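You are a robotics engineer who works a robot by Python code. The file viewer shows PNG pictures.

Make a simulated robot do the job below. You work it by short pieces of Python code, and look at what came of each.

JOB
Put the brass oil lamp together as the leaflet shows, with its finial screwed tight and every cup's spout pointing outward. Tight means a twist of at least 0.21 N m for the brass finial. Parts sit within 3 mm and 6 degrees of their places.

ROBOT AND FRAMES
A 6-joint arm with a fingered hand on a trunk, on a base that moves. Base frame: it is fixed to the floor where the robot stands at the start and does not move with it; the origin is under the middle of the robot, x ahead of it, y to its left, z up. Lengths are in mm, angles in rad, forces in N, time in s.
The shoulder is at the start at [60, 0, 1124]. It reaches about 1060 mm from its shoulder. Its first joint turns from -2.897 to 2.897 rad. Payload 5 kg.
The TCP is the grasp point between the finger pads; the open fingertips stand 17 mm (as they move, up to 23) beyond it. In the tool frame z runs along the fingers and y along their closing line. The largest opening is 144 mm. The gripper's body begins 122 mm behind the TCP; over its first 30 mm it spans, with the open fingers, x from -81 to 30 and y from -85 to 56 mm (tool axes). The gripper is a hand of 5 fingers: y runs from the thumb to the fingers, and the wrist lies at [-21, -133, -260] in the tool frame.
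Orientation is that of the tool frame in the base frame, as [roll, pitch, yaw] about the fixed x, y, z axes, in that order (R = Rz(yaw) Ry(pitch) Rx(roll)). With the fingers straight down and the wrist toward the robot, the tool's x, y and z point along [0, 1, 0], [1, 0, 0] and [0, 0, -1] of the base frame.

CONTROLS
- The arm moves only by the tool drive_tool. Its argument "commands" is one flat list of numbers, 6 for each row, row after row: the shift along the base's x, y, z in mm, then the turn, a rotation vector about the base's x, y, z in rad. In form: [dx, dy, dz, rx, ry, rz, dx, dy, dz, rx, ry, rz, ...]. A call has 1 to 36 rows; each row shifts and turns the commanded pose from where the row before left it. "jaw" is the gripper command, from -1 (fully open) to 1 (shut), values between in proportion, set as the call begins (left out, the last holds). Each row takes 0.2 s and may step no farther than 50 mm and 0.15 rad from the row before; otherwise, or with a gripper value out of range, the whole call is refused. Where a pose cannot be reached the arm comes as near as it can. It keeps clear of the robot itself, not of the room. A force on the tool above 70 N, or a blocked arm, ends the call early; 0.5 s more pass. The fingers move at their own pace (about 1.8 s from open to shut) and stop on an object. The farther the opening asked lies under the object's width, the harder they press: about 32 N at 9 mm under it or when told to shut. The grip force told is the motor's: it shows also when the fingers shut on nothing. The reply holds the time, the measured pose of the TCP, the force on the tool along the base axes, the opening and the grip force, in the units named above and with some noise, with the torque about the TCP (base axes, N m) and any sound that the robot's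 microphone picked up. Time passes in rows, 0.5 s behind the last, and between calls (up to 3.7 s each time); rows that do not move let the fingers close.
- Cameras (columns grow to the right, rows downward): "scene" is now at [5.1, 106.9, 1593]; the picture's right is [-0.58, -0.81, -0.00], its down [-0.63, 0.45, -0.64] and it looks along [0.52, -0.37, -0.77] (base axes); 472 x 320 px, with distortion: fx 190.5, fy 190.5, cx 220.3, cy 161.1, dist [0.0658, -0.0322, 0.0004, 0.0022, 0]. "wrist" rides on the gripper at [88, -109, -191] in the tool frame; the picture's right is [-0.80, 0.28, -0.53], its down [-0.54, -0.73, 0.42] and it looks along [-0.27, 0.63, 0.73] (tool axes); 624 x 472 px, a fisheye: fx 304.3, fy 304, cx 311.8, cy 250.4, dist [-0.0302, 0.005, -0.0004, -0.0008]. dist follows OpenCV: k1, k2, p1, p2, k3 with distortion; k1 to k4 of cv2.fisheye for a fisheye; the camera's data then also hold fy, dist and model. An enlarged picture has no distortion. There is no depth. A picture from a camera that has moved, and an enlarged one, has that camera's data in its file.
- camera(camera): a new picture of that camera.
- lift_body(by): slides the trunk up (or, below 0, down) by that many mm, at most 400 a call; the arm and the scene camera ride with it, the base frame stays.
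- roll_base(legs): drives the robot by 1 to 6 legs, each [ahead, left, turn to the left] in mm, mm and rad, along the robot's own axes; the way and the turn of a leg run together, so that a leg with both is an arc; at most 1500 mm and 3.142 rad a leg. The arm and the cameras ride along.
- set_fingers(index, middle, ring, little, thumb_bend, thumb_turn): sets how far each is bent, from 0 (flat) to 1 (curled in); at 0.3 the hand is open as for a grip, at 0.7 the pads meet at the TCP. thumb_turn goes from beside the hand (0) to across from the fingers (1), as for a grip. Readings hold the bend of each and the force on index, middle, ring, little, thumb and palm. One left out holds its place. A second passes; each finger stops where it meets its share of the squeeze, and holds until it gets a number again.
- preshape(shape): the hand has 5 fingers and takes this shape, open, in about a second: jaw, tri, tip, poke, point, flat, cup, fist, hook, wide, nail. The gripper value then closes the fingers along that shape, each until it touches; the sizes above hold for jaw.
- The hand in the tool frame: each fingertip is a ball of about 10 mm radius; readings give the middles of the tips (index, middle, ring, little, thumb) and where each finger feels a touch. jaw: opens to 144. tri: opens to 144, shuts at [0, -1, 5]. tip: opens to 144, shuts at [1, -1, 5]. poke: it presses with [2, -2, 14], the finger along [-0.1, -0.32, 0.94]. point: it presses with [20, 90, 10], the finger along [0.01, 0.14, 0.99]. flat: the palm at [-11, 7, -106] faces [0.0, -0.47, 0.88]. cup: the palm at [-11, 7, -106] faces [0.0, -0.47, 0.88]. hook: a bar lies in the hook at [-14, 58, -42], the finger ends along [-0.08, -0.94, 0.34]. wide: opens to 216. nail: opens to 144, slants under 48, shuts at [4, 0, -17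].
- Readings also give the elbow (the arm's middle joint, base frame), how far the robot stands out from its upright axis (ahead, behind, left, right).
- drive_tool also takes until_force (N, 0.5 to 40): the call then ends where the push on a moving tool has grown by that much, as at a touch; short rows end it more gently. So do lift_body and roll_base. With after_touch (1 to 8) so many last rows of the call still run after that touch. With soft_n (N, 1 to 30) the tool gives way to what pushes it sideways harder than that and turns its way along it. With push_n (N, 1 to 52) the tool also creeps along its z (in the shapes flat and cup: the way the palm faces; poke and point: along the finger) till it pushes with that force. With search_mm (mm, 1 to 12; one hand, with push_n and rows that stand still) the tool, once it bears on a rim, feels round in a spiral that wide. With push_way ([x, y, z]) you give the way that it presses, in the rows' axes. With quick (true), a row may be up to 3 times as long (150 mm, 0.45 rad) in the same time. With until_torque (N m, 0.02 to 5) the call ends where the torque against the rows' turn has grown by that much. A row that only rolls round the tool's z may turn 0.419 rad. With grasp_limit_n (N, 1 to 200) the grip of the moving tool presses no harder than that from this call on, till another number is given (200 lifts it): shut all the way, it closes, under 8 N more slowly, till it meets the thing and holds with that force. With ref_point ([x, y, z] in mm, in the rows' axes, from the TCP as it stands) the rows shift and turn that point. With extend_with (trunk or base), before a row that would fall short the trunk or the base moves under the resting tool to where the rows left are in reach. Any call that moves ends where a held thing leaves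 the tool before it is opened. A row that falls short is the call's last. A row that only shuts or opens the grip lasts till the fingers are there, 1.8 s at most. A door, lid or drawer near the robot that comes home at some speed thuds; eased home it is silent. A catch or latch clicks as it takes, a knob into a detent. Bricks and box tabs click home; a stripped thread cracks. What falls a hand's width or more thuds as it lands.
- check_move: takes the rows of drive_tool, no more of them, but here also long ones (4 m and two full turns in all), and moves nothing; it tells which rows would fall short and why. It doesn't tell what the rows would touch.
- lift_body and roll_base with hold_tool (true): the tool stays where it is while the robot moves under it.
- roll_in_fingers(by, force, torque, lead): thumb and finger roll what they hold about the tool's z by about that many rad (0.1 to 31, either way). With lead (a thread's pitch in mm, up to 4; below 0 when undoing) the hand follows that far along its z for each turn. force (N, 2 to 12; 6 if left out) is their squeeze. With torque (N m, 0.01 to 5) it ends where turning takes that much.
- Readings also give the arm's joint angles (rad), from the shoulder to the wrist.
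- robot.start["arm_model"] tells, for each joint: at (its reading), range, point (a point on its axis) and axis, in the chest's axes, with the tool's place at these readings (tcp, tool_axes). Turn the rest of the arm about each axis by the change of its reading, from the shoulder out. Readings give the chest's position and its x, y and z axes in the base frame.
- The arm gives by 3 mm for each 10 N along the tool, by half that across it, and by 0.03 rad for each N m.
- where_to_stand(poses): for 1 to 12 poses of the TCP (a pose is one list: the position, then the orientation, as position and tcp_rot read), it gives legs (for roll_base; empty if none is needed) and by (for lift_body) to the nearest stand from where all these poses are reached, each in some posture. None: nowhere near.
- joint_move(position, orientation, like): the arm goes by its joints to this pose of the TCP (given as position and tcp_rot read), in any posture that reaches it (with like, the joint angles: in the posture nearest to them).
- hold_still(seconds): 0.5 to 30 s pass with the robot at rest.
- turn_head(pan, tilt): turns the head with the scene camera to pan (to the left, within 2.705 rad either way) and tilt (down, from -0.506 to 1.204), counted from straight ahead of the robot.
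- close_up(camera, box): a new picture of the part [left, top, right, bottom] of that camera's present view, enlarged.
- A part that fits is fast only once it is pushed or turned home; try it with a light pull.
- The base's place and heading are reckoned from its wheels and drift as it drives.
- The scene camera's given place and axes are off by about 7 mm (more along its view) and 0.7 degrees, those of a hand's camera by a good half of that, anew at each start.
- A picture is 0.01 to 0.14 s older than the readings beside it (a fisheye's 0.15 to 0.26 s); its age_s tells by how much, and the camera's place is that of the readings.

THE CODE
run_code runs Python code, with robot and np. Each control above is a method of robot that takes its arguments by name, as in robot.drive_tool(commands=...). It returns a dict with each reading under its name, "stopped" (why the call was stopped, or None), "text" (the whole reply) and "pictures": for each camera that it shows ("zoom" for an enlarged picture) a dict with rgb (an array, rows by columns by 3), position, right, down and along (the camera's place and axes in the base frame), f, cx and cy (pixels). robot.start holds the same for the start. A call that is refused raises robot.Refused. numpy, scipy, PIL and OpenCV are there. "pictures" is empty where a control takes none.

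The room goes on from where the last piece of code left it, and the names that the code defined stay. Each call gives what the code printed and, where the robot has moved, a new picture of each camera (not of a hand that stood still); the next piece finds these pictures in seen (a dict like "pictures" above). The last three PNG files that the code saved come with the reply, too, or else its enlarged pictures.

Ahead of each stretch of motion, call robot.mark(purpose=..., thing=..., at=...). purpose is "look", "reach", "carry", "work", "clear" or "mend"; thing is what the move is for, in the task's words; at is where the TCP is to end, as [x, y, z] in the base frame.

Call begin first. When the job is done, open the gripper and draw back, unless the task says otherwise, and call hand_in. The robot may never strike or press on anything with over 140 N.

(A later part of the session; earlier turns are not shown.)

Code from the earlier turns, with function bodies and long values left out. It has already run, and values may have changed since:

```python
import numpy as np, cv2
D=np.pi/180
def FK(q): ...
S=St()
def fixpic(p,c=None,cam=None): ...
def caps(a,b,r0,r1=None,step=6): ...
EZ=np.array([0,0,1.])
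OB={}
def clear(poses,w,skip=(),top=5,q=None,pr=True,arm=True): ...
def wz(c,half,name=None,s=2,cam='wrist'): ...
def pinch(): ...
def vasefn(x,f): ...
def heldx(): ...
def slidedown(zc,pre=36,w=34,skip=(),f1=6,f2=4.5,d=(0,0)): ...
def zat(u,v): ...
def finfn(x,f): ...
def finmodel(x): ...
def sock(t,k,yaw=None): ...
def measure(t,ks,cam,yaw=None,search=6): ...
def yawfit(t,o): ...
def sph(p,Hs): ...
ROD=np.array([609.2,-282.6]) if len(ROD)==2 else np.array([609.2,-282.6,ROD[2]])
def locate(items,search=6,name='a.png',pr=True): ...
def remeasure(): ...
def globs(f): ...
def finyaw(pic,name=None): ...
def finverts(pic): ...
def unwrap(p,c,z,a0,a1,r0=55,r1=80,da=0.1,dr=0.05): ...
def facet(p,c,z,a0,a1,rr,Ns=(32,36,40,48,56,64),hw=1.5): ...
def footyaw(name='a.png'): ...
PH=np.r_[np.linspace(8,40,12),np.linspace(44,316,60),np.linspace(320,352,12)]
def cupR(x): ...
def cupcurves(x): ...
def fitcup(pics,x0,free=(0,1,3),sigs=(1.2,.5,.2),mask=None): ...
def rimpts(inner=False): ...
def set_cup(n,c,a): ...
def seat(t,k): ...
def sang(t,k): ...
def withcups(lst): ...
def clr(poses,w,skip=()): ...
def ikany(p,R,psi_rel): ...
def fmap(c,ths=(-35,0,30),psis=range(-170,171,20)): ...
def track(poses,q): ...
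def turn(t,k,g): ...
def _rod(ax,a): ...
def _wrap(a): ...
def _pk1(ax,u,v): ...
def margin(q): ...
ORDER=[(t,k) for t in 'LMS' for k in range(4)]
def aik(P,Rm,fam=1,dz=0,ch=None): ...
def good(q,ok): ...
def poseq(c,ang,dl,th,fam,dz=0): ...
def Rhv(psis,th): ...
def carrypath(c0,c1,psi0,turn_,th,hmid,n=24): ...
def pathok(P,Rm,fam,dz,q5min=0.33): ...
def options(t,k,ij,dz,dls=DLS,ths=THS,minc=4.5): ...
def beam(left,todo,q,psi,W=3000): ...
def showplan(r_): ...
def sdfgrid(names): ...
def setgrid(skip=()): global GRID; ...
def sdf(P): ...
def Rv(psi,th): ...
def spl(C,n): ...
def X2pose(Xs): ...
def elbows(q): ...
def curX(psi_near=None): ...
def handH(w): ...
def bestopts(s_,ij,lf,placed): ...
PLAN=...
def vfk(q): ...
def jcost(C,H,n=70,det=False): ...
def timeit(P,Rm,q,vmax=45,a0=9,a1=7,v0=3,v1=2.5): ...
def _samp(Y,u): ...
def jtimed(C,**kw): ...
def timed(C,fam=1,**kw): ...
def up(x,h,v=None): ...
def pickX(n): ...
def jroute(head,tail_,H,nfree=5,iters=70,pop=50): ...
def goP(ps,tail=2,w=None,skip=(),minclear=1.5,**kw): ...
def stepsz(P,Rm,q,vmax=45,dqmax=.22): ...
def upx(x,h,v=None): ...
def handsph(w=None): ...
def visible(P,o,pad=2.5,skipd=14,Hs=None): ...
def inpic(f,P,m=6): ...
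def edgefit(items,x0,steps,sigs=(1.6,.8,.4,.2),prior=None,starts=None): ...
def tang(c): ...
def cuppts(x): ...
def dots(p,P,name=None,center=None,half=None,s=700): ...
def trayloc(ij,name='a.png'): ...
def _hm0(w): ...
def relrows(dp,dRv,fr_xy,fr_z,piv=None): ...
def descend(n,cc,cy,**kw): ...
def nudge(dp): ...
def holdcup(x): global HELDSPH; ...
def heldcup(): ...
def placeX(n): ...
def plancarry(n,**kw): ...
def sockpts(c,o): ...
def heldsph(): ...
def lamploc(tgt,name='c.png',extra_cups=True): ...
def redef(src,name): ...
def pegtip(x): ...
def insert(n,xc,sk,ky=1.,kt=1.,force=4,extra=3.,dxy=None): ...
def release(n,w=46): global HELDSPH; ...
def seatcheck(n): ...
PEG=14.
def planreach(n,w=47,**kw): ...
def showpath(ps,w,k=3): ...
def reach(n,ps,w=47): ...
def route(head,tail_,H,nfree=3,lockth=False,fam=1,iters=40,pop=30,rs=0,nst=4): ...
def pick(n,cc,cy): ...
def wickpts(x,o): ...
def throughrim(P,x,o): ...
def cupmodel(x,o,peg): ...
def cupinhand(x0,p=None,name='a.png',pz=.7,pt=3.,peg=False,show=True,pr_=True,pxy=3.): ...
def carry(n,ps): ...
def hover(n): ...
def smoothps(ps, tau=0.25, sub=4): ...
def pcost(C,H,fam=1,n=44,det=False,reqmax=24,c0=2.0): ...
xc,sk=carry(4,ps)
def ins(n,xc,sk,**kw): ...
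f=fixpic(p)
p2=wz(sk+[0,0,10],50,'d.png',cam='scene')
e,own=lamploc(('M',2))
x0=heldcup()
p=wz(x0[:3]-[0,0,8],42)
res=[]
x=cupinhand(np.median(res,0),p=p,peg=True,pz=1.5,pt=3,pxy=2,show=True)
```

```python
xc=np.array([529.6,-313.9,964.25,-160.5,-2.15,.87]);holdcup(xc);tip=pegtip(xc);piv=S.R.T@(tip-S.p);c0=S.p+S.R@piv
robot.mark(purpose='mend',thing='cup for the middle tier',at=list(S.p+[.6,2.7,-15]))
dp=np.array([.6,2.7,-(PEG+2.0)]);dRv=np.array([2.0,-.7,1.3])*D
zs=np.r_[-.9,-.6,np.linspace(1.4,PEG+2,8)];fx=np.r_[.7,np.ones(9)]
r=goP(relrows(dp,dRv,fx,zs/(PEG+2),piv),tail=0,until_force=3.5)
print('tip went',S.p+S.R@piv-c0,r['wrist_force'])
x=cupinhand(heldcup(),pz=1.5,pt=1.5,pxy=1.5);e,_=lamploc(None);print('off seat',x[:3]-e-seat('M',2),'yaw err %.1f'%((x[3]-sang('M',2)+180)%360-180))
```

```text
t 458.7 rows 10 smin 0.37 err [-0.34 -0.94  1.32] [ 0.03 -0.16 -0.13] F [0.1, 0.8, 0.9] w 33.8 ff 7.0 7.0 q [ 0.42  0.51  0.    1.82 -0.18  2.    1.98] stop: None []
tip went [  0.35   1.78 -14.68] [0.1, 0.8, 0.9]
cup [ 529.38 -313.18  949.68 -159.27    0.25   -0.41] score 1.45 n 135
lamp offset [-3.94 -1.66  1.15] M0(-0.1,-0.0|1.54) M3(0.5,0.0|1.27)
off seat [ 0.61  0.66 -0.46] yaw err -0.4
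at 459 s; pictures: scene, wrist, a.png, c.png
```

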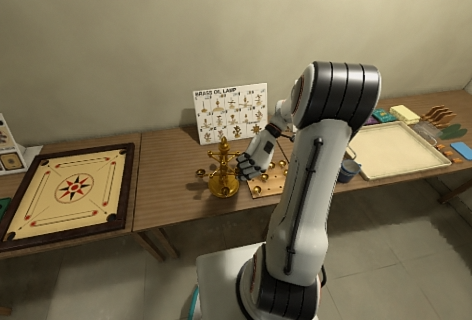

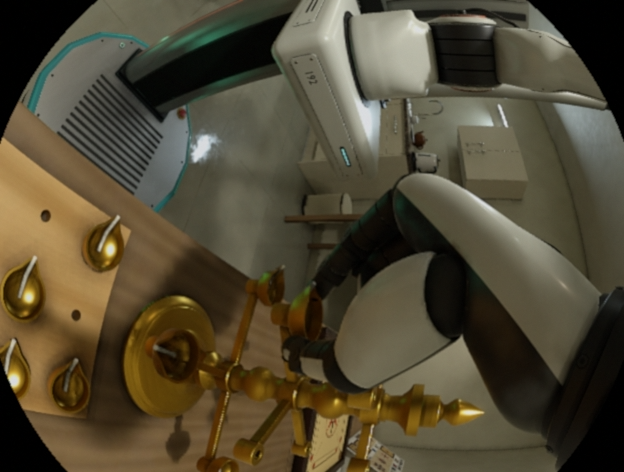

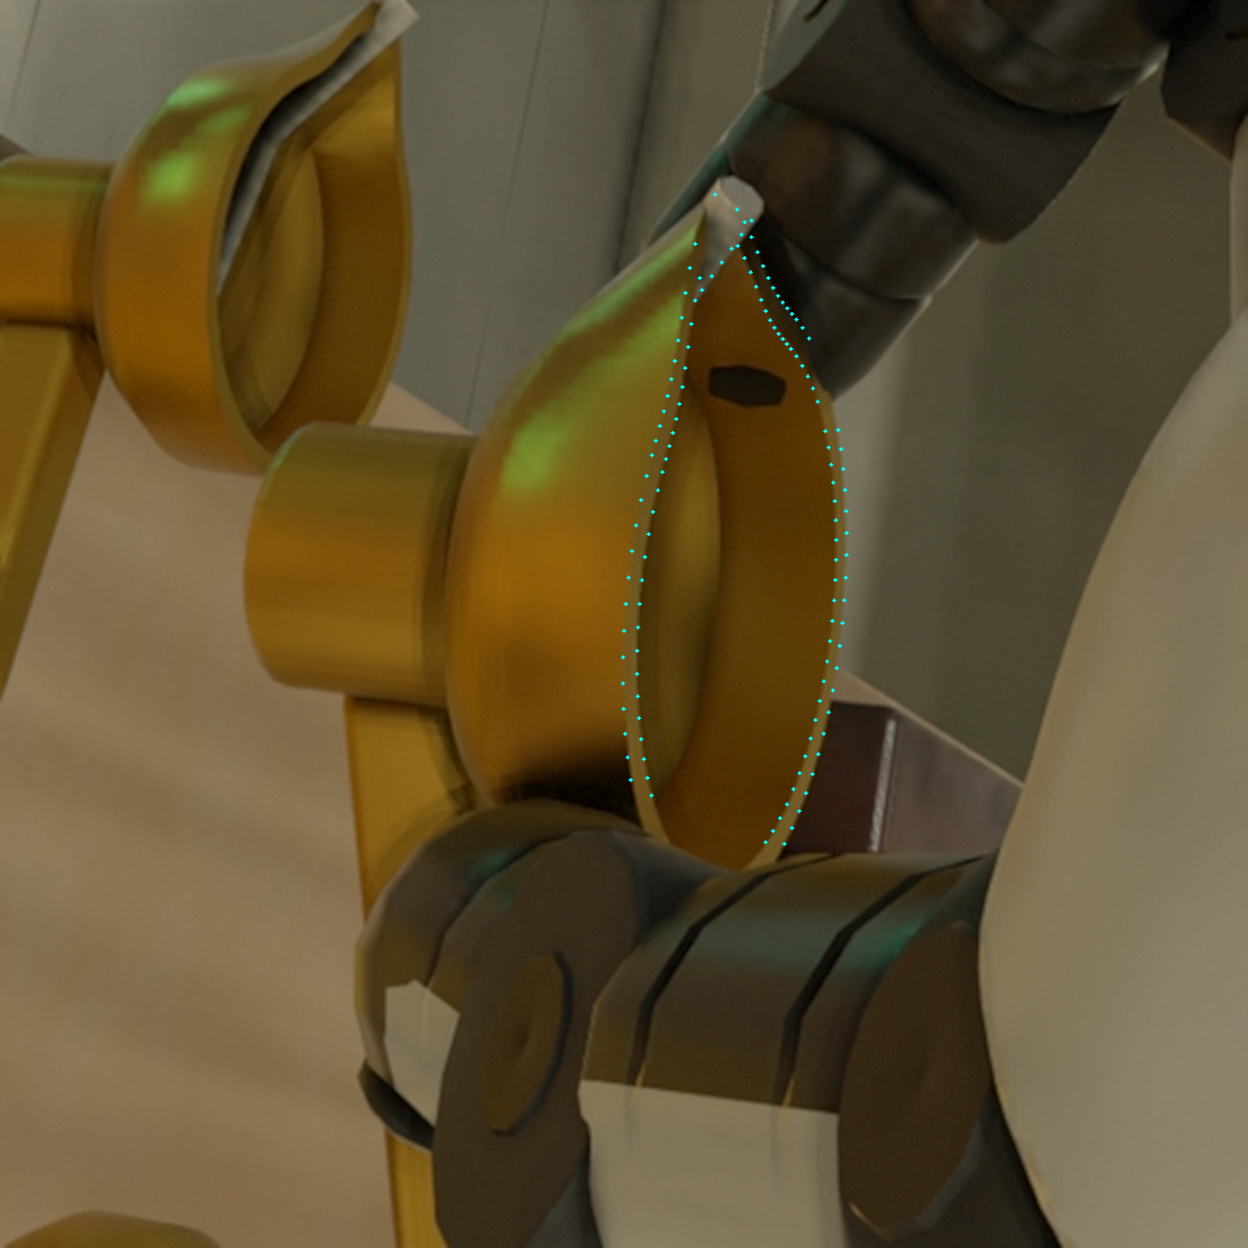

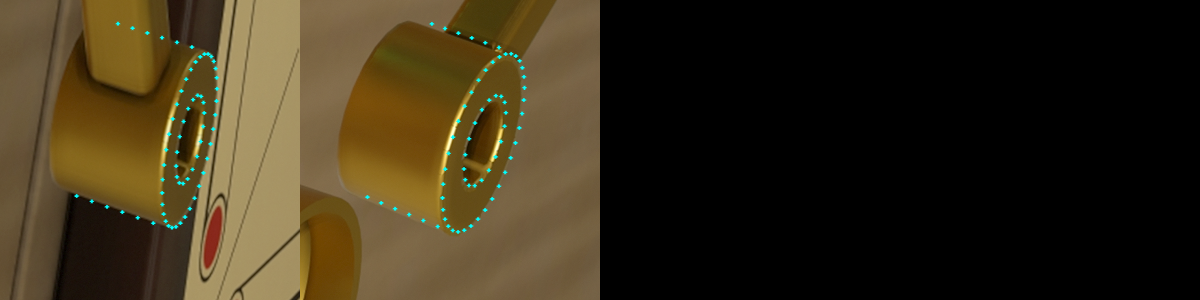

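```python
for cam in ('wrist','scene'):
    A=[robot.camera(camera=cam)['pictures'][cam] for _ in range(6)]
    print(cam,np.std([a['position'] for a in A],0),np.degrees(np.std([a['along'] for a in A],0)),np.degrees(np.std([a['right'] for a in A],0)))
    A=[robot.close_up(camera=cam,box=[200,140,260,200])['pictures']['zoom'] for _ in range(6)]
    print(cam,np.std([a['position'] for a in A],0),np.degrees(np.std([a['along'] for a in A],0)),np.degrees(np.std([a['right'] for a in A],0)))
```

```text
wrist [0. 0. 0.] [0. 0. 0.] [0. 0. 0.]
wrist [0. 0. 0.] [0. 0. 0.] [0. 0. 0.]
scene [0. 0. 0.] [0. 0. 0.] [0. 0. 0.]
scene [0. 0. 0.] [0. 0. 0.] [0. 0. 0.]
at 459 s; pictures: 1190_zoom.png, 1191_zoom.png, 1192_zoom.png
```

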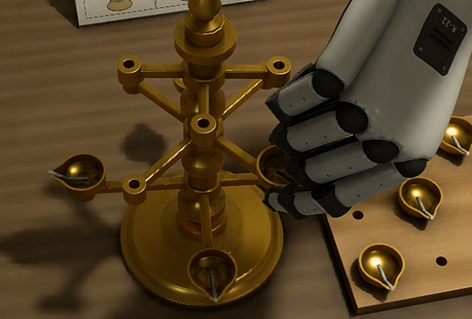

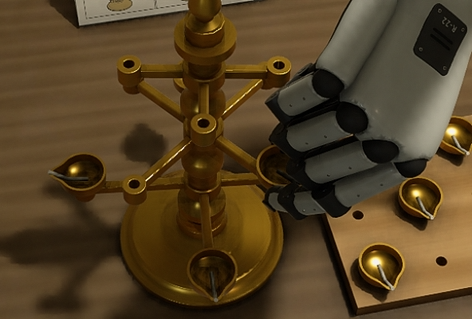

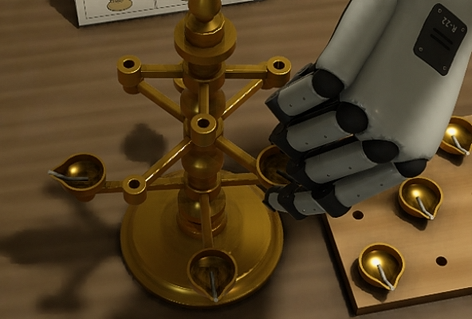

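```python
def armsph():
    pts=FK(np.array(S.q))[2];return np.vstack([caps(pts[1],pts[2],75,70,30),caps(pts[2],pts[4],62,50,30)])
print(np.round(FK(np.array(S.q))[2]))
def sceneloc(extra=None,skip=()):
    f0=fixpic(robot.camera(camera='scene')['pictures']['scene']);o=f0['position'];Hs=np.vstack([handsph(),heldsph(),armsph()]);items=[];info=[]
    p=wz([*ROD[:2],930],135,cam='scene')
    for s_ in ORDER:
        if s_ in skip: continue
        if 'p_%s%d'%s_ in OB:
            c=seat(*s_);P,T_=cuppts(np.r_[c,sang(*s_),0,0]);m=visible(P,o,pad=5,Hs=Hs,skipd=16);mn=60
        else:
            c=sock(*s_);P,T_=sockpts(c,o);m=visible(P,o,pad=5,Hs=Hs,skipd=24);mn=30
        if m.sum()<mn: continue
        items.append((p,(lambda P,T_:lambda x:(P+x,T_))(P[m],T_[m])));info.append((s_,c,P[m],T_[m]))
    P=np.vstack([i[2] for i in info]);T_=np.vstack([i[3] for i in info]);u=np.r_[ROD[:2],930]-o;u/=np.linalg.norm(u);e1=np.cross(u,EZ);e1/=np.linalg.norm(e1);e2=np.cross(u,e1);g=np.arange(-6,6.1,1.5)
    y,s=edgefit([(p,lambda y:(P+y[0]*e1+y[1]*e2,T_))],[0,0],[1,1],sigs=(1.2,.7,.45),starts=[(a,b) for a in g for b in g]);e=y[0]*e1+y[1]*e2;out=[];own={}
    for s_,c,Pi,Ti in info:
        z,sc=edgefit([(p,lambda y:(Pi+e+y[0]*e1+y[1]*e2,Ti))],[0,0],[.4,.4],sigs=(.7,.45));out.append('%s%d(%.1f,%.1f|%.2f)'%(*s_,*z,sc/len(Pi)));own[s_]=z
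    print('scene offset',e,' '.join(out));return e,p,P+e,own
def scenedepth(xl,uw,name='d.png',skip=()):
    """xl: cup pose in the lamp model's frame as the wrist camera has it; returns the shift along the wrist's line of sight"""
    e,p,Pl,own=sceneloc(skip=skip);o=fixpic(p)['position'];x0=xl+np.r_[e,0,0,0];P,T_=cuppts(x0);m=visible(P,o,pad=3,Hs=np.vstack([handsph(),armsph()]),skipd=16)
    if m.sum()<20: print('cup hidden',m.sum());dots(p,Pl,name);return None
    ls=np.arange(-6,6.1,.25);y,s=edgefit([(p,lambda y:(P[m]+y[0]*uw,T_[m]))],[0],[.5],sigs=(.7,.45),starts=[(l,) for l in ls])
    dots(p,np.vstack([Pl,P[m]+y[0]*uw]),name,center=x0[:3],half=60,s=900) ;print('lambda %.2f'%y[0],'->',y[0]*uw,'n',m.sum(),'score %.2f'%(s/m.sum()));return y[0]*uw
o=fixpic(seen['wrist'])['position'];uw=(x[:3]-o)/np.linalg.norm(x[:3]-o)
scenedepth(np.r_[seat('M',2),sang('M',2),0,0],uw)
```

```text
[[ 147. -183.  952.]
 [ 147. -183. 1124.]
 [ 309. -312. 1413.]
 [ 404. -389. 1351.]
 [ 561. -516. 1158.]
 [ 546. -462. 1116.]]
scene offset [-0.36 -0.4  -0.11] L1(-0.1,0.2|1.77) L2(0.0,-0.1|1.36) M1(0.4,0.2|1.64) S1(-0.4,-0.2|1.68) S2(-0.2,-0.4|1.87) S3(-0.4,-0.6|1.56)
lambda -1.25 -> [-0.1  -1.16  0.45] n 67 score 1.67
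at 459 s; pictures: d.png
```

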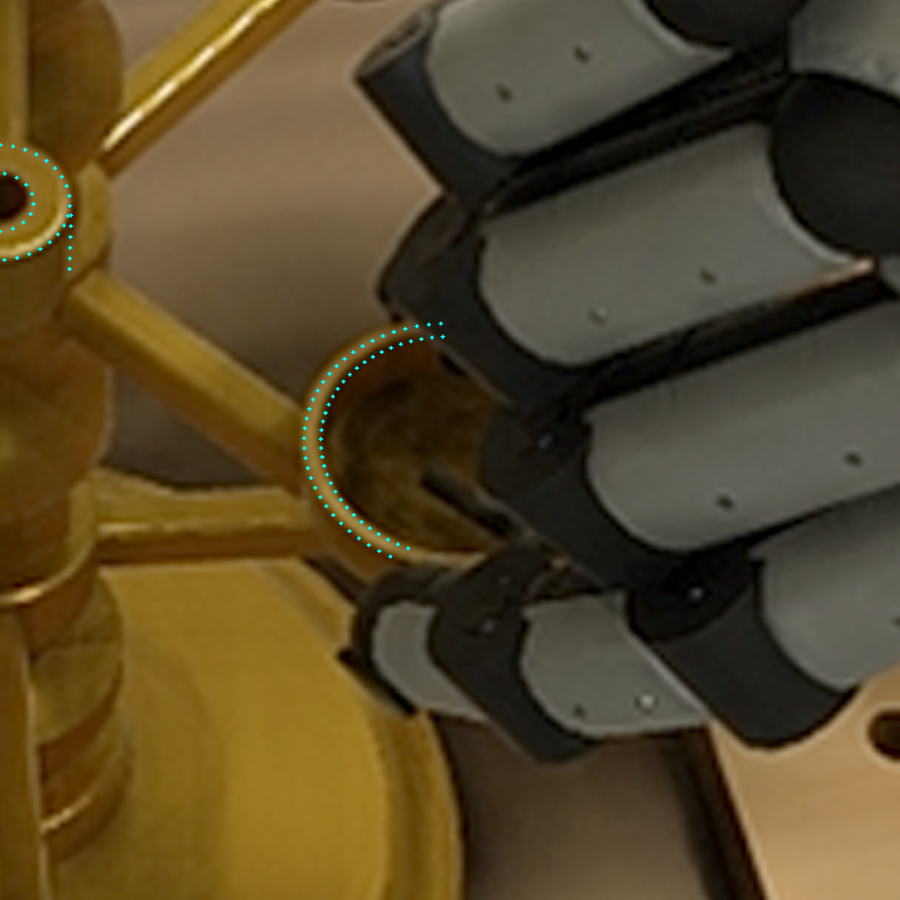

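```python
release(4); x=seatcheck(4); scenedepth(np.r_[seat('M',2),sang('M',2),0,0],uw,name=None)
def lagchk(ps,w,k=3,skip=()): print('lag',clear(smoothps(ps)[k:],w,pr=False,skip=skip)[:4])
C,ps=planreach(5,nfree=3); showpath(ps,45,1);lagchk(ps,45)
```

```text
w 44.8 [0.0, 0.1, 0.0, 0.0, 0.1, 0.1] [-0.3, 0.0, 0.7] []
lamp offset [-2.96 -0.43  1.11] M0(-0.2,-0.1|1.44) M3(0.4,0.0|1.30)
cup [ 529.75 -313.43  950.35 -160.13    0.2     0.01] score 1.55 n 168
off seat [-0.01 -0.8   0.24] yaw err -1.3
scene offset [-0.36 -0.38 -0.12] L1(-0.1,0.2|1.78) L2(0.1,-0.1|1.36) M1(0.3,0.1|1.65) M2(0.1,0.4|1.26) S1(-0.4,-0.2|1.66) S2(-0.1,-0.5|1.85) S3(-0.3,-0.7|1.57)
lambda -1.28 -> [-0.1  -1.19  0.46] n 100 score 1.29
[np.float64(11.5), np.float64(11.6), np.float64(11.7), np.float64(11.8)] 11.2 {'L': 9.6, 'pen': 0.0, 'sm': 1.6, 'viol': 0.0, 'marg': 0.41, 'q5': (1.28, 2.03), 'zmax': 967, 'arm': 23}
13
clear [(7.3, 'p_M2', 'ttip', 0), (15.0, 'cup00', 'ttip', 10), (15.7, 's_S', 'thumb', 0), (26.6, 'tray', 'ttip', 10)]
[ 530. -314.  944.] 146 (0.4, 'p_M2', 'ttip', 0)
[ 530. -314.  951.] 146 (0.8, 'p_M2', 'ttip', 0)
[ 527. -317.  962.] 145 (6.7, 'p_M2', 'ttip', 0)
[ 520. -323.  967.] 141 (12.3, 'p_M2', 'ttip', 0)
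[ 510. -333.  966.] 136 (15.4, 'p_M2', 'itip', 0)
[ 501. -346.  954.] 129 (13.8, 'p_M2', 'itip', 0)
[ 494. -360.  932.] 120 (21.6, 'p_M2', 'itip', 0)
[ 491. -375.  906.] 112 (29.4, 'p_M2', 'curled', 0)
[ 491. -389.  880.] 105 (24.7, 'p_M2', 'curled', 0)
[ 493. -398.  858.] 99 (27.4, 'p_M2', 'curled', 0)
[ 494. -404.  838.] 94 (33.9, 'p_M2', 'curled', 0)
[ 495. -406.  822.] 93 (20.7, 'cup00', 'ttip', 0)
[ 495. -407.  815.] 93 (14.5, 'cup00', 'ttip', 0)
lag [(10.5, 'p_M2', 'ttip', 0), (15.5, 'cup00', 'ttip', 11), (27.8, 'tray', 'ttip', 11), (28.6, 'cup11', 'ttip', 11)]
at 460 s; pictures: scene, wrist, c.png, a.png
```

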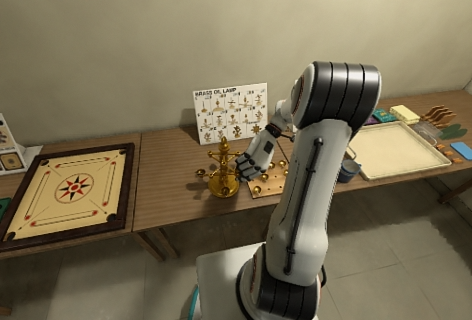

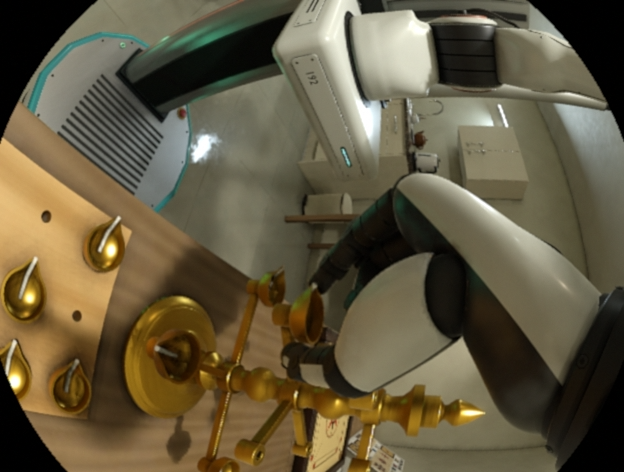

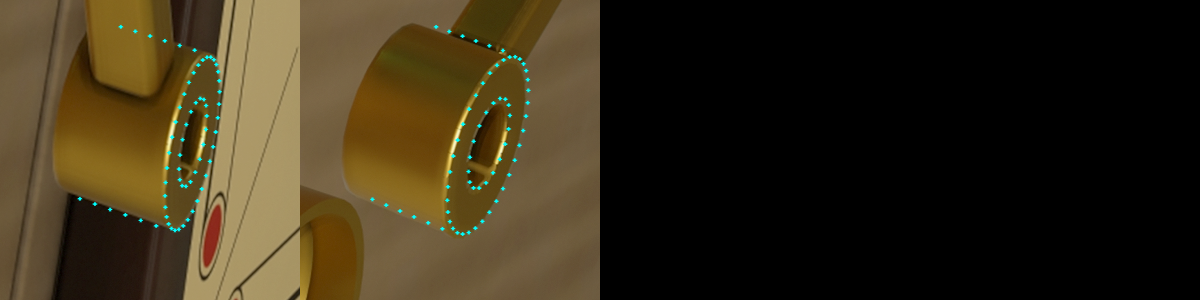

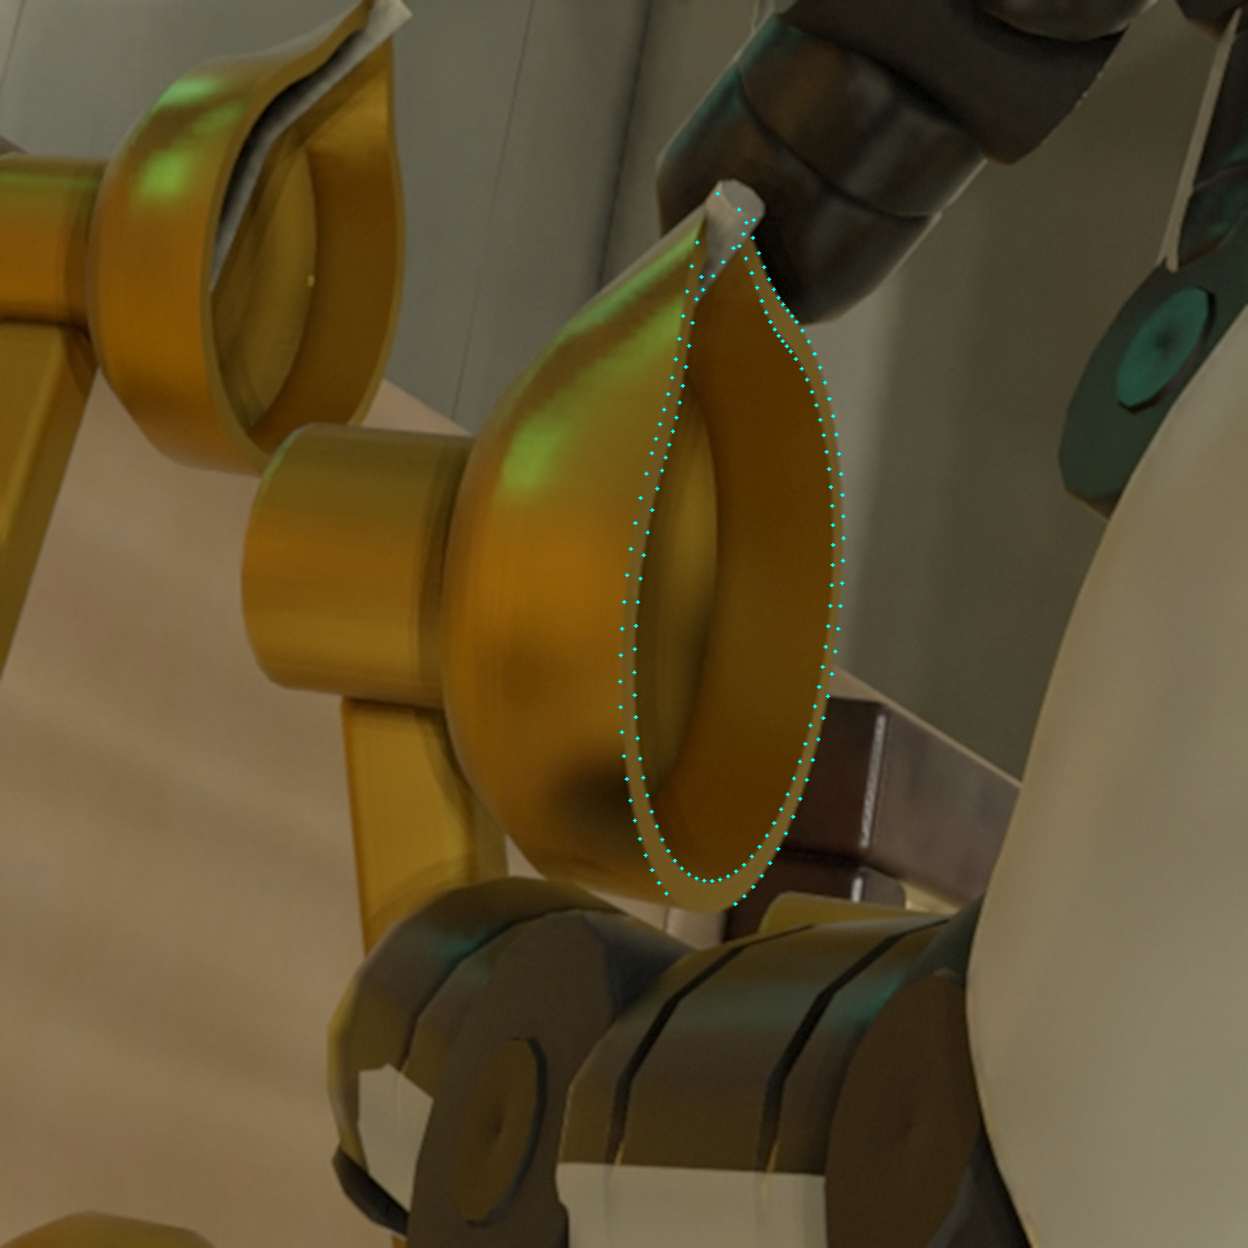

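```python
cc,cy=reach(5,ps);print(cc,cy)
```

```text
t 463.6 rows 15 smin 0.37 err [-0.96  0.76 -1.34] [ 0.5  -0.01  0.19] F [-0.04, -0.18, -0.66] w 44.8 ff 0.0 0.0 q [0.7  0.56 0.   2.1  0.44 1.28 2.58] stop: None []
offset [-2.56  0.89 -0.01] n 185 score 1.09 own [ -0.04   0.05 165.87]
[ 492.03 -405.58  793.99] 165.87321421399295
at 464 s; pictures: scene, wrist, a.png
```

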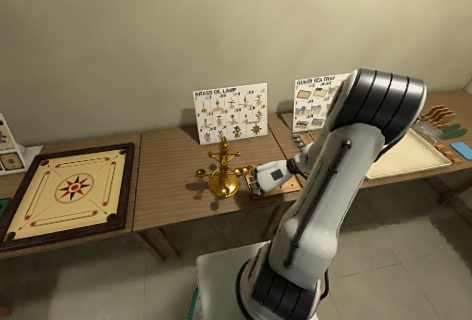

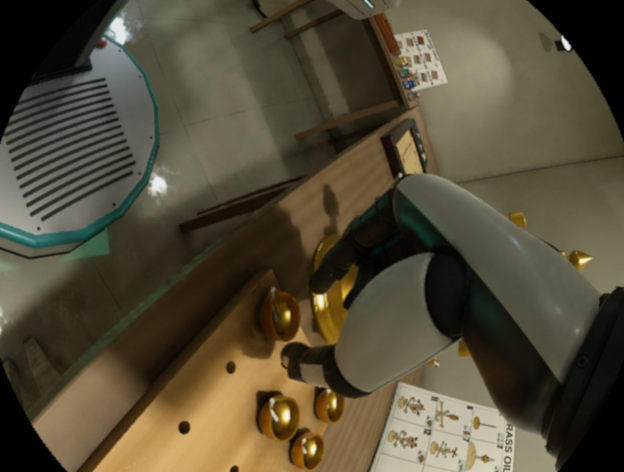

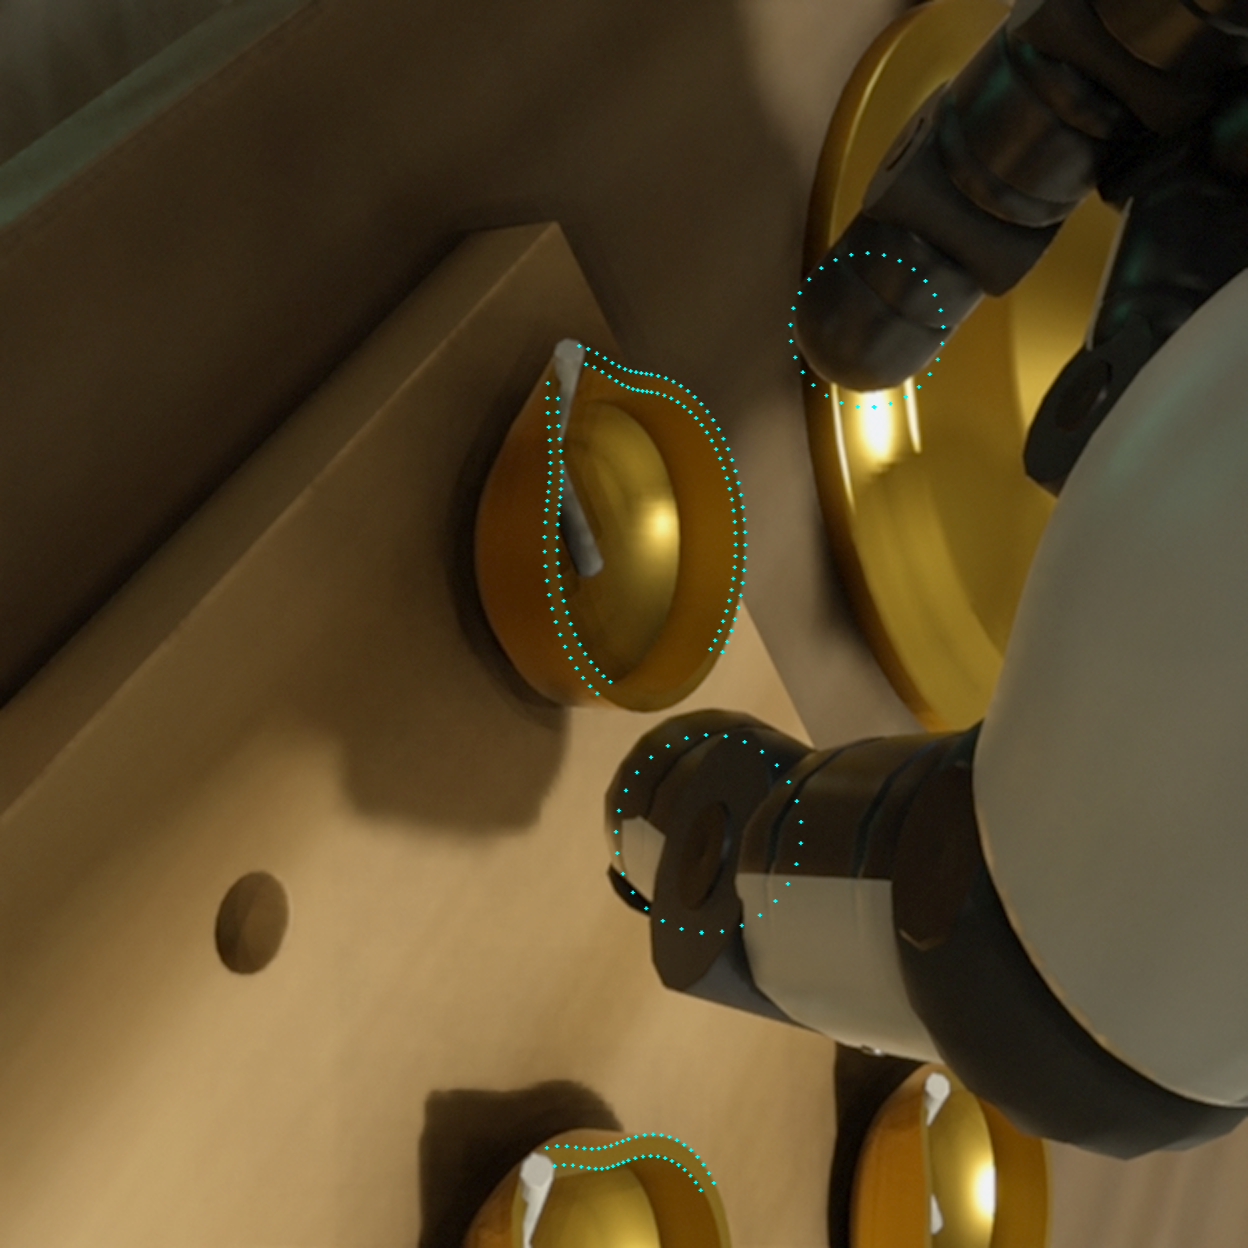

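```python
xc=pick(5,cc,cy)
C,ps=plancarry(5,nfree=4,iters=50); showpath(ps,38,1);lagchk(ps,38,skip=('tray',))
```

```text
dp [ -1.63   0.13 -22.68] dR [-0.5   0.01  0.38]
t 465.4 rows 8 smin 0.41 err [ 0.1   2.34 -1.84] [-0.06 -0.15 -0.16] F [0.34, -0.21, -0.24] w 44.8 ff 0.0 0.0 q [0.7  0.61 0.   2.1  0.48 1.23 2.56] stop: None []
offset [-2.72  2.3  -1.37] n 169 score 1.11 own [ -0.04   0.02 165.22]
left over [-1.03 -0.36 -0.53] [0.0, 0.0, 0.0, 0.1, 0.0, 0.0]
{'position': [490.6, -406.4, 795.7], 'tcp_rot': [3.126, 0.472, -3.095], 'wrist_force': [0.2, -0.1, -0.3], 'ft_torque': [0.01, -0.02, -0.02], 'width': 37.7, 'grip_force': 7.8, 'stopped': None}
  tips [0.8, 28.0, 4.5] [0.1, -29.7, 3.7] ff [5.9, 0.1, 0.1, 0.1, 6.5, 0.0]
[[2.3, 20.2, 4.0], None, None, None, [0.7, -21.1, 2.8]] [0.03, -0.23, -0.14]
offset [-6.25  1.26  0.82] n 164 score 1.14 own [ -0.07   0.19 166.88]
cup [ 490.13 -403.9   793.52  166.53    0.47    0.15] score 1.19 n 159
in hand [1.44 0.98 0.74] cup-pinch [-2.75  0.09  0.48]
[np.float64(32.7), np.float64(32.9), np.float64(35.0), np.float64(35.2)] 32.3 {'L': 30.1, 'pen': 0.0, 'sm': 2.3, 'viol': 0.1, 'marg': 0.44, 'q5': (1.24, 2.32), 'zmax': 983, 'arm': 23}
33
clear [(10.2, 's_M', 'held', 29), (13.8, 's_S', 'ttip', 28), (23.7, 'p_L3', 'held', 10), (26.9, 's_L', 'held', 7)]
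[ 493. -405.  792.] 93 (-10.5, 'tray', 'held', 0)
[ 493. -405.  798.] 93 (-7.4, 'tray', 'held', 0)
[ 494. -406.  810.] 94 (5.1, 'tray', 'held', 0)
[ 497. -408.  819.] 98 (13.6, 'tray', 'held', 0)
[ 503. -410.  825.] 103 (19.6, 'tray', 'held', 0)
[ 509. -414.  829.] 110 (24.1, 'tray', 'held', 0)
[ 517. -418.  833.] 118 (27.5, 'tray', 'held', 0)
[ 525. -421.  835.] 126 (26.6, 'p_L3', 'curled', 0)
[ 534. -425.  838.] 135 (24.8, 'p_L3', 'curled', 0)
[ 543. -428.  840.] 143 (24.7, 'p_L3', 'curled', 0)
[ 552. -431.  842.] 151 (25.0, 'p_L3', 'held', 0)
[ 561. -434.  845.] 160 (23.8, 'p_L3', 'held', 0)
[ 570. -436.  848.] 168 (23.9, 'p_L3', 'held', 0)
[ 581. -437.  851.] 176 (23.7, 'p_L3', 'held', 0)
[ 591. -437.  855.] -175 (24.5, 'p_L3', 'held', 0)
[ 603. -435.  860.] -167 (26.7, 'p_L3', 'held', 0)
[ 615. -432.  867.] -159 (31.0, 'p_L3', 'held', 0)
[ 629. -427.  875.] -150 (37.3, 'p_L3', 'held', 0)
[ 643. -419.  884.] -142 (37.4, 's_M', 'curled', 0)
[ 659. -409.  895.] -133 (33.5, 's_M', 'held', 0)
[ 674. -396.  907.] -125 (25.3, 's_M', 'held', 0)
[ 687. -381.  920.] -117 (25.2, 's_M', 'held', 0)
[ 696. -364.  932.] -108 (28.2, 's_S', 'curled', 0)
[ 702. -347.  944.] -100 (25.6, 's_S', 'curled', 0)
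[ 704. -331.  955.] -92 (26.1, 's_S', 'curled', 0)
[ 702. -315.  964.] -83 (26.7, 's_S', 'curled', 0)
[ 699. -299.  971.] -75 (21.4, 's_S', 'held', 0)
[ 695. -285.  977.] -68 (18.8, 's_S', 'held', 0)
[ 691. -273.  981.] -61 (21.8, 's_S', 'held', 0)
[ 689. -264.  983.] -57 (18.1, 's_S', 'ttip', 0)
[ 687. -257.  982.] -53 (14.3, 's_S', 'ttip', 0)
[ 686. -253.  976.] -51 (13.8, 's_S', 'ttip', 0)
[ 686. -253.  970.] -51 (10.2, 's_M', 'held', 0)
lag [(10.7, 's_M', 'held', 31), (14.9, 's_S', 'ttip', 28), (22.9, 'p_L3', 'held', 10), (26.4, 's_L', 'held', 8)]
at 467 s; pictures: scene, wrist, a.png
```

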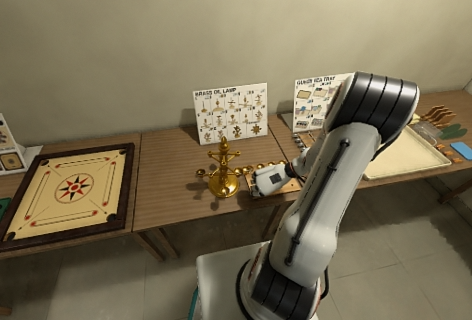

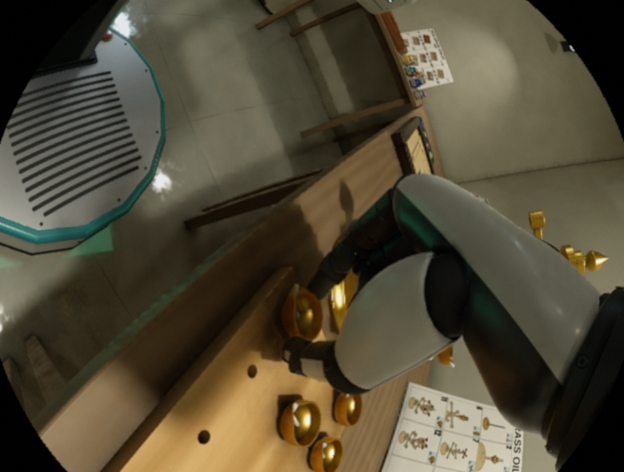

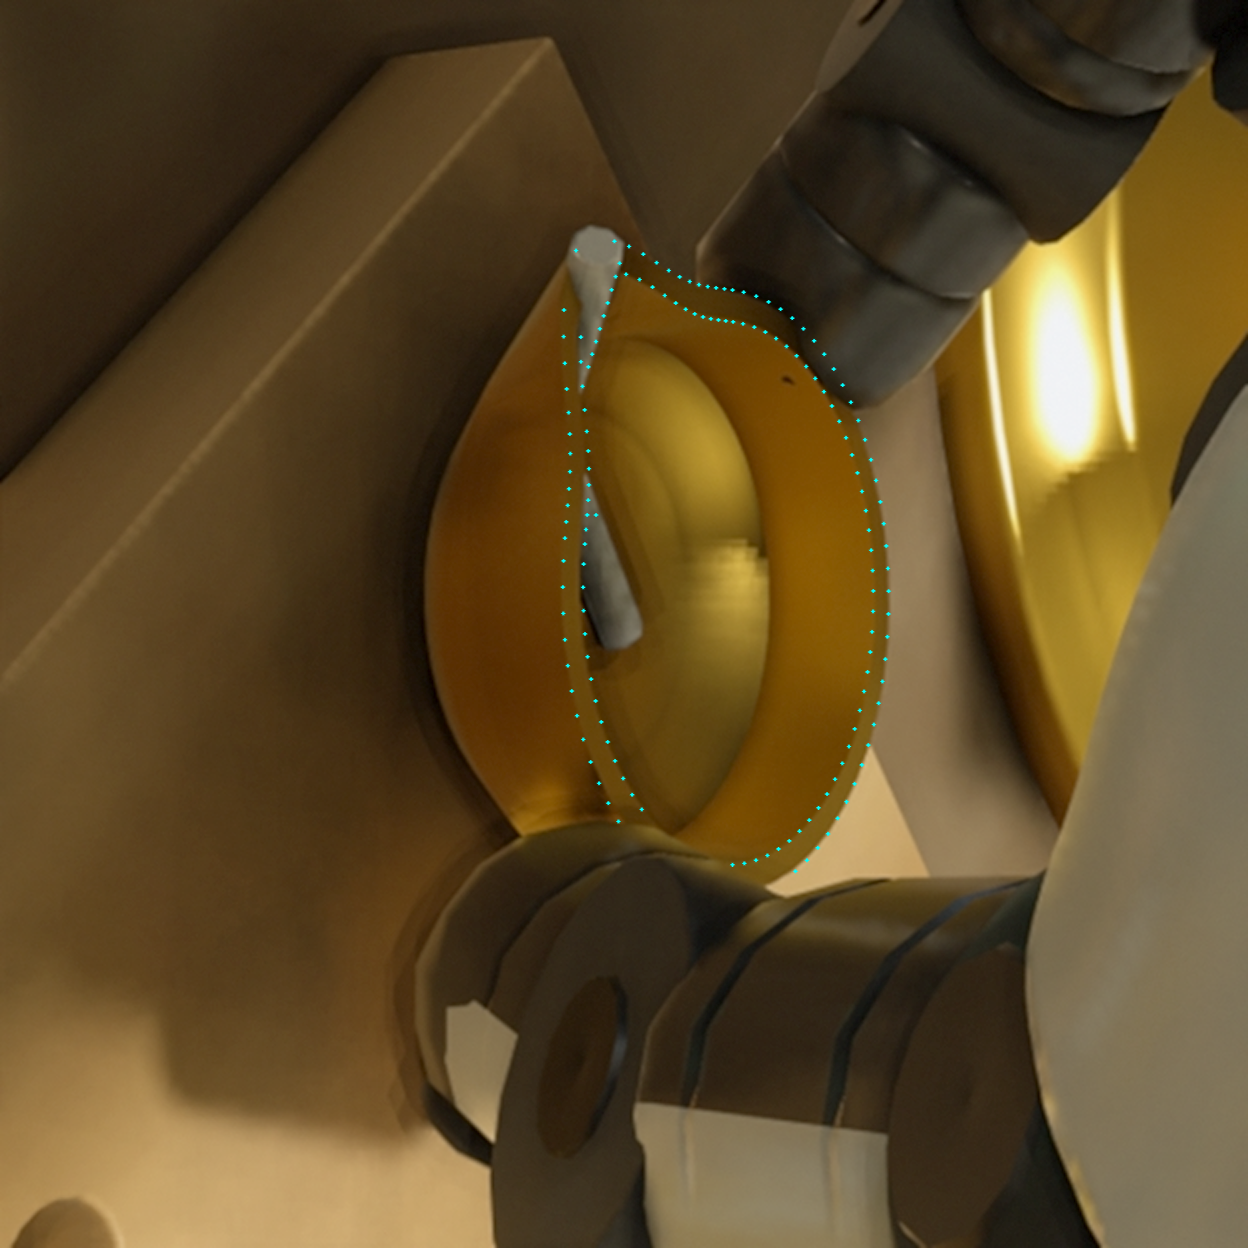

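```python
cl=clear(ps[3:],38,pr=False,skip=('tray',));print([c for c in cl if c[1] in('leaflet','wall','mugs','table') or c[2] in('arm','cam')])
assert all(c[0]>20 for c in cl if c[1] in('leaflet','wall','mugs','table'))
xc,sk=carry(5,ps)
o=fixpic(robot.camera(camera='wrist')['pictures']['wrist'])['position'];uw=(xc[:3]-o)/np.linalg.norm(xc[:3]-o);print('uw',uw)
lam=scenedepth(xc-np.r_[sk-sock('M',0),0,0,0],uw)
```

```text
[(29.7, 'table', 'held', 0), (92.1, 'mugs', 'cam', 4), (103.1, 'leaflet', 'cam', 16), (140.7, 'wall', 'cam', 17)]
t 475.0 rows 35 smin 0.19 err [ 0.71  2.24 -0.82] [-0.08  0.32 -0.18] F [0.15, -0.04, -0.53] w 37.6 ff 6.1 6.2 q [-0.44  0.45  0.    1.75 -1.28  1.4   0.99] stop: None []
lamp offset [-0.98 -1.89  0.58] M0(0.1,0.2|1.39) M1(-0.1,-0.1|1.62) M3(-0.7,0.4|1.53) S2(-0.1,-0.1|1.42)
cup [ 688.73 -250.05  972.19   21.56   -0.76    0.24] score 1.62 n 179
moved in hand [ 0.08 -0.8  -0.47 -0.43 -0.35  0.48] socket - peg [-3.98 -4.31 -8.74]
uw [-0.27 -0.8  -0.54]
Traceback (most recent call last):
  File "code207", line 5, in <module>
    lam=scenedepth(xc-np.r_[sk-sock('M',0),0,0,0],uw)
  File "code203", line 22, in scenedepth
    e,p,Pl,own=sceneloc(skip=skip);o=fixpic(p)['position'];x0=xl+np.r_[e,0,0,0];P,T_=cuppts(x0);m=visible(P,o,pad=3,Hs=np.vstack([handsph(),armsph()]),skipd=16)
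               ~~~~~~~~^^^^^^^^^^^
  File "code203", line 15, in sceneloc
    P=np.vstack([i[2] for i in info]);T_=np.vstack([i[3] for i in info]);u=np.r_[ROD[:2],930]-o;u/=np.linalg.norm(u);e1=np.cross(u,EZ);e1/=np.linalg.norm(e1);e2=np.cross(u,e1);g=np.arange(-6,6.1,1.5)
ValueError: need at least one array to concatenate
at 475 s; pictures: scene, wrist, c.png, a.png
```

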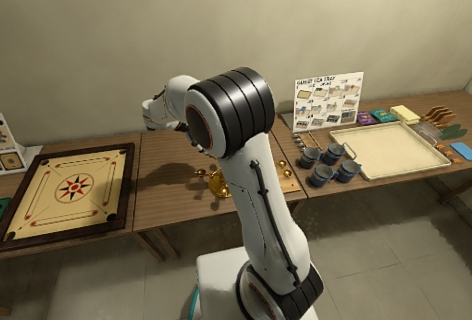

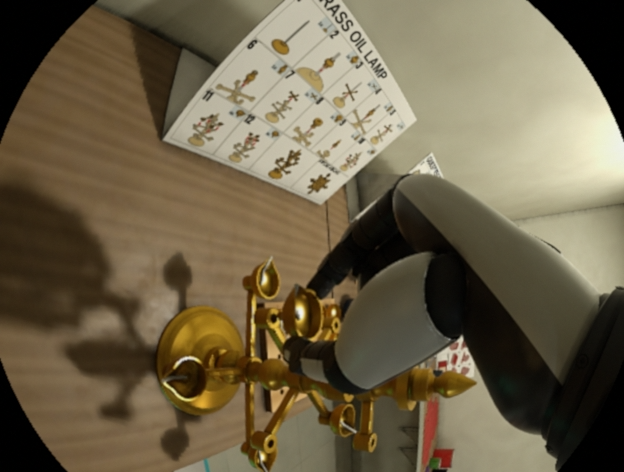

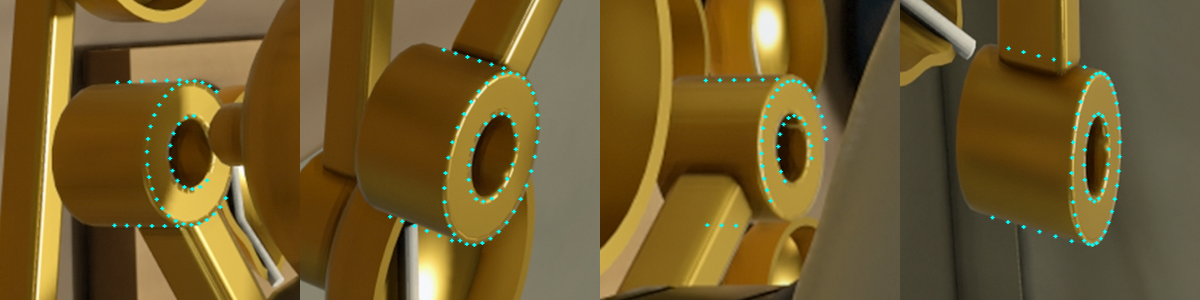

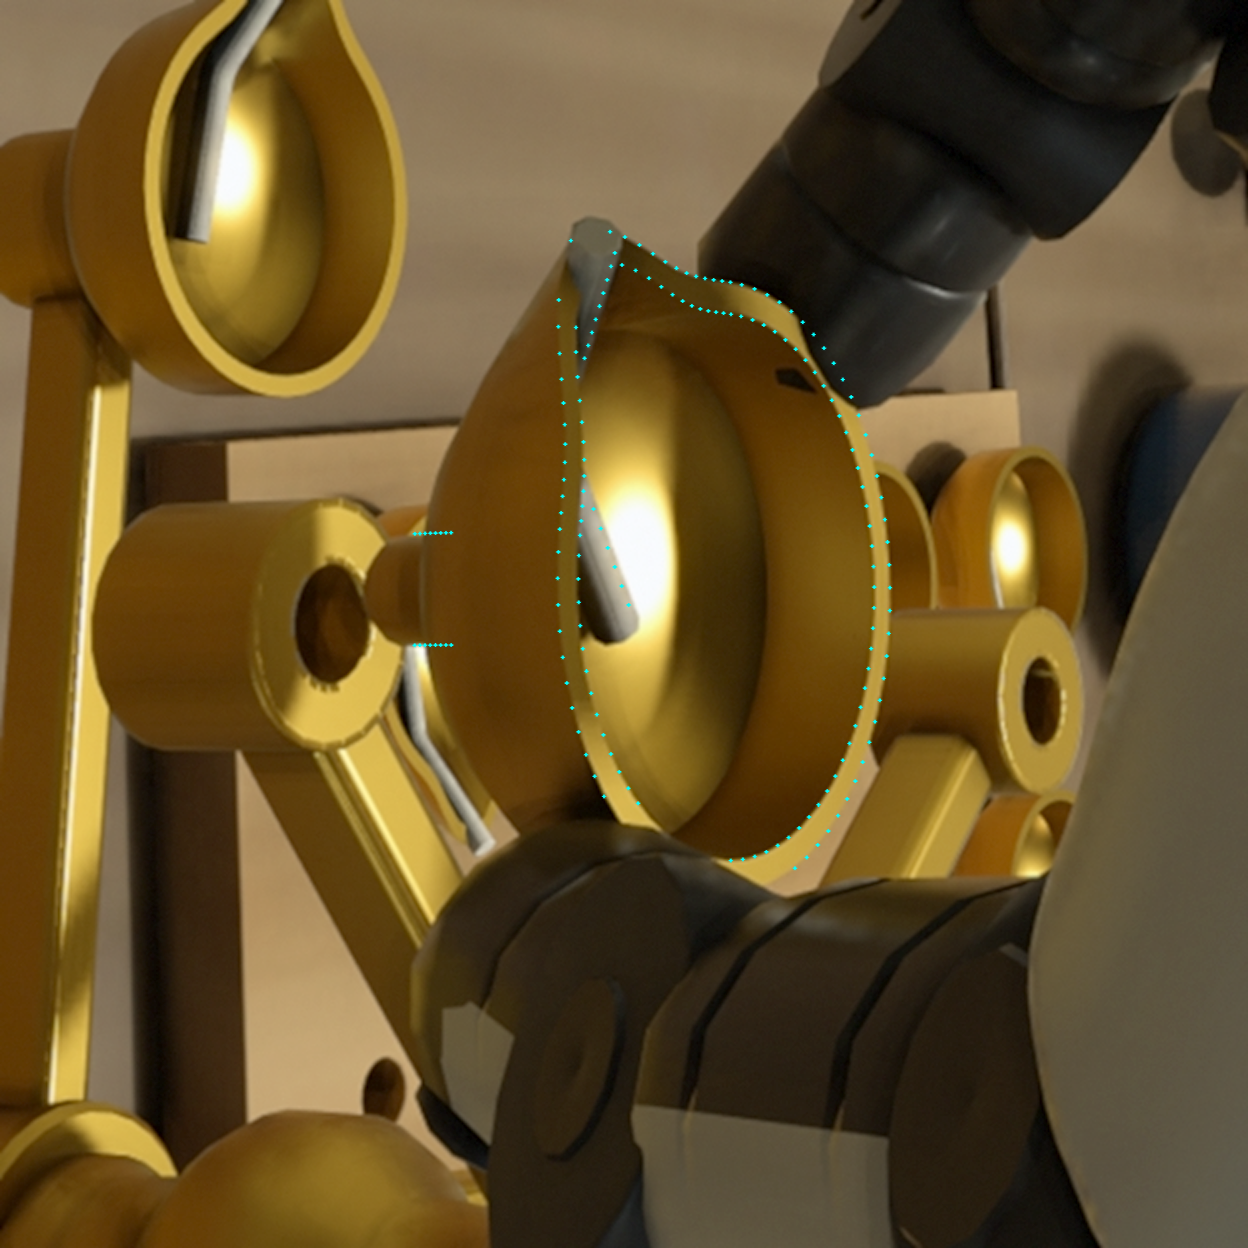

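```python
ft=np.array(S.last['fingertips']);print(ft[0],ft[4],S.last['touch'])
print('in hand',S.R.T@(xc[:3]-S.p),'uw tool',S.R.T@uw)
print('cam from pose',S.p+S.R@np.array([88,-109,-191]),robot.camera(camera='wrist')['pictures']['wrist']['position'])
pz_=wz(xc[:3]-[0,0,8],42)
for l in (-3,-2,-1,0,1,2,3):
    x0=xc+np.r_[uw*l,0,0,0];e1=np.cross(uw,EZ);e1/=np.linalg.norm(e1);e2=np.cross(uw,e1)
    P,_=cupmodel(x0,o,True);m=visible(P,o,pad=0,Hs=handsph());m[2*len(PH):2*len(PH)+48]=False;m[-28:]&=np.tile(np.linspace(22,28.3,14)>24.5,2)
    if l==-3: m0=m
    fn=lambda y:(lambda a:(a[0][m0],a[1][m0]))(cupmodel(x0+np.r_[y[0]*e1+y[1]*e2,y[2:]],o,True))
    y,s=edgefit([(pz_,fn)],np.zeros(5),[.2,.2,1,.7,.7],sigs=(.2,.13));print(l,y,'%.3f'%(s/m0.sum()))
```

```text
[ 0.8 28.   4.5] [  0.1 -29.7   3.7] [[2.5, 20.6, 4.4], None, None, None, [1.9, -20.8, 3.0]]
in hand [1.28 1.65 1.36] uw tool [-0.37  0.45  0.81]
cam from pose [ 748.13  -59.03 1101.63] [ 748.   -59.9 1102.1]
-3 [-0.01  0.06  0.86  0.71 -0.09] 1.463
-2 [-0.01  0.06  0.69  0.47 -0.14] 1.523
-1 [-0.08  0.06  0.38  0.31  0.17] 1.576
0 [-0.08  0.06  0.08  0.1   0.18] 1.606
1 [-0.08  0.06 -0.13 -0.14  0.19] 1.602
2 [-0.09  0.06 -0.32 -0.34  0.24] 1.561
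3 [-0.08  0.06 -0.52 -0.58  0.25] 1.495
at 475 s; pictures: 1248_zoom.png
```

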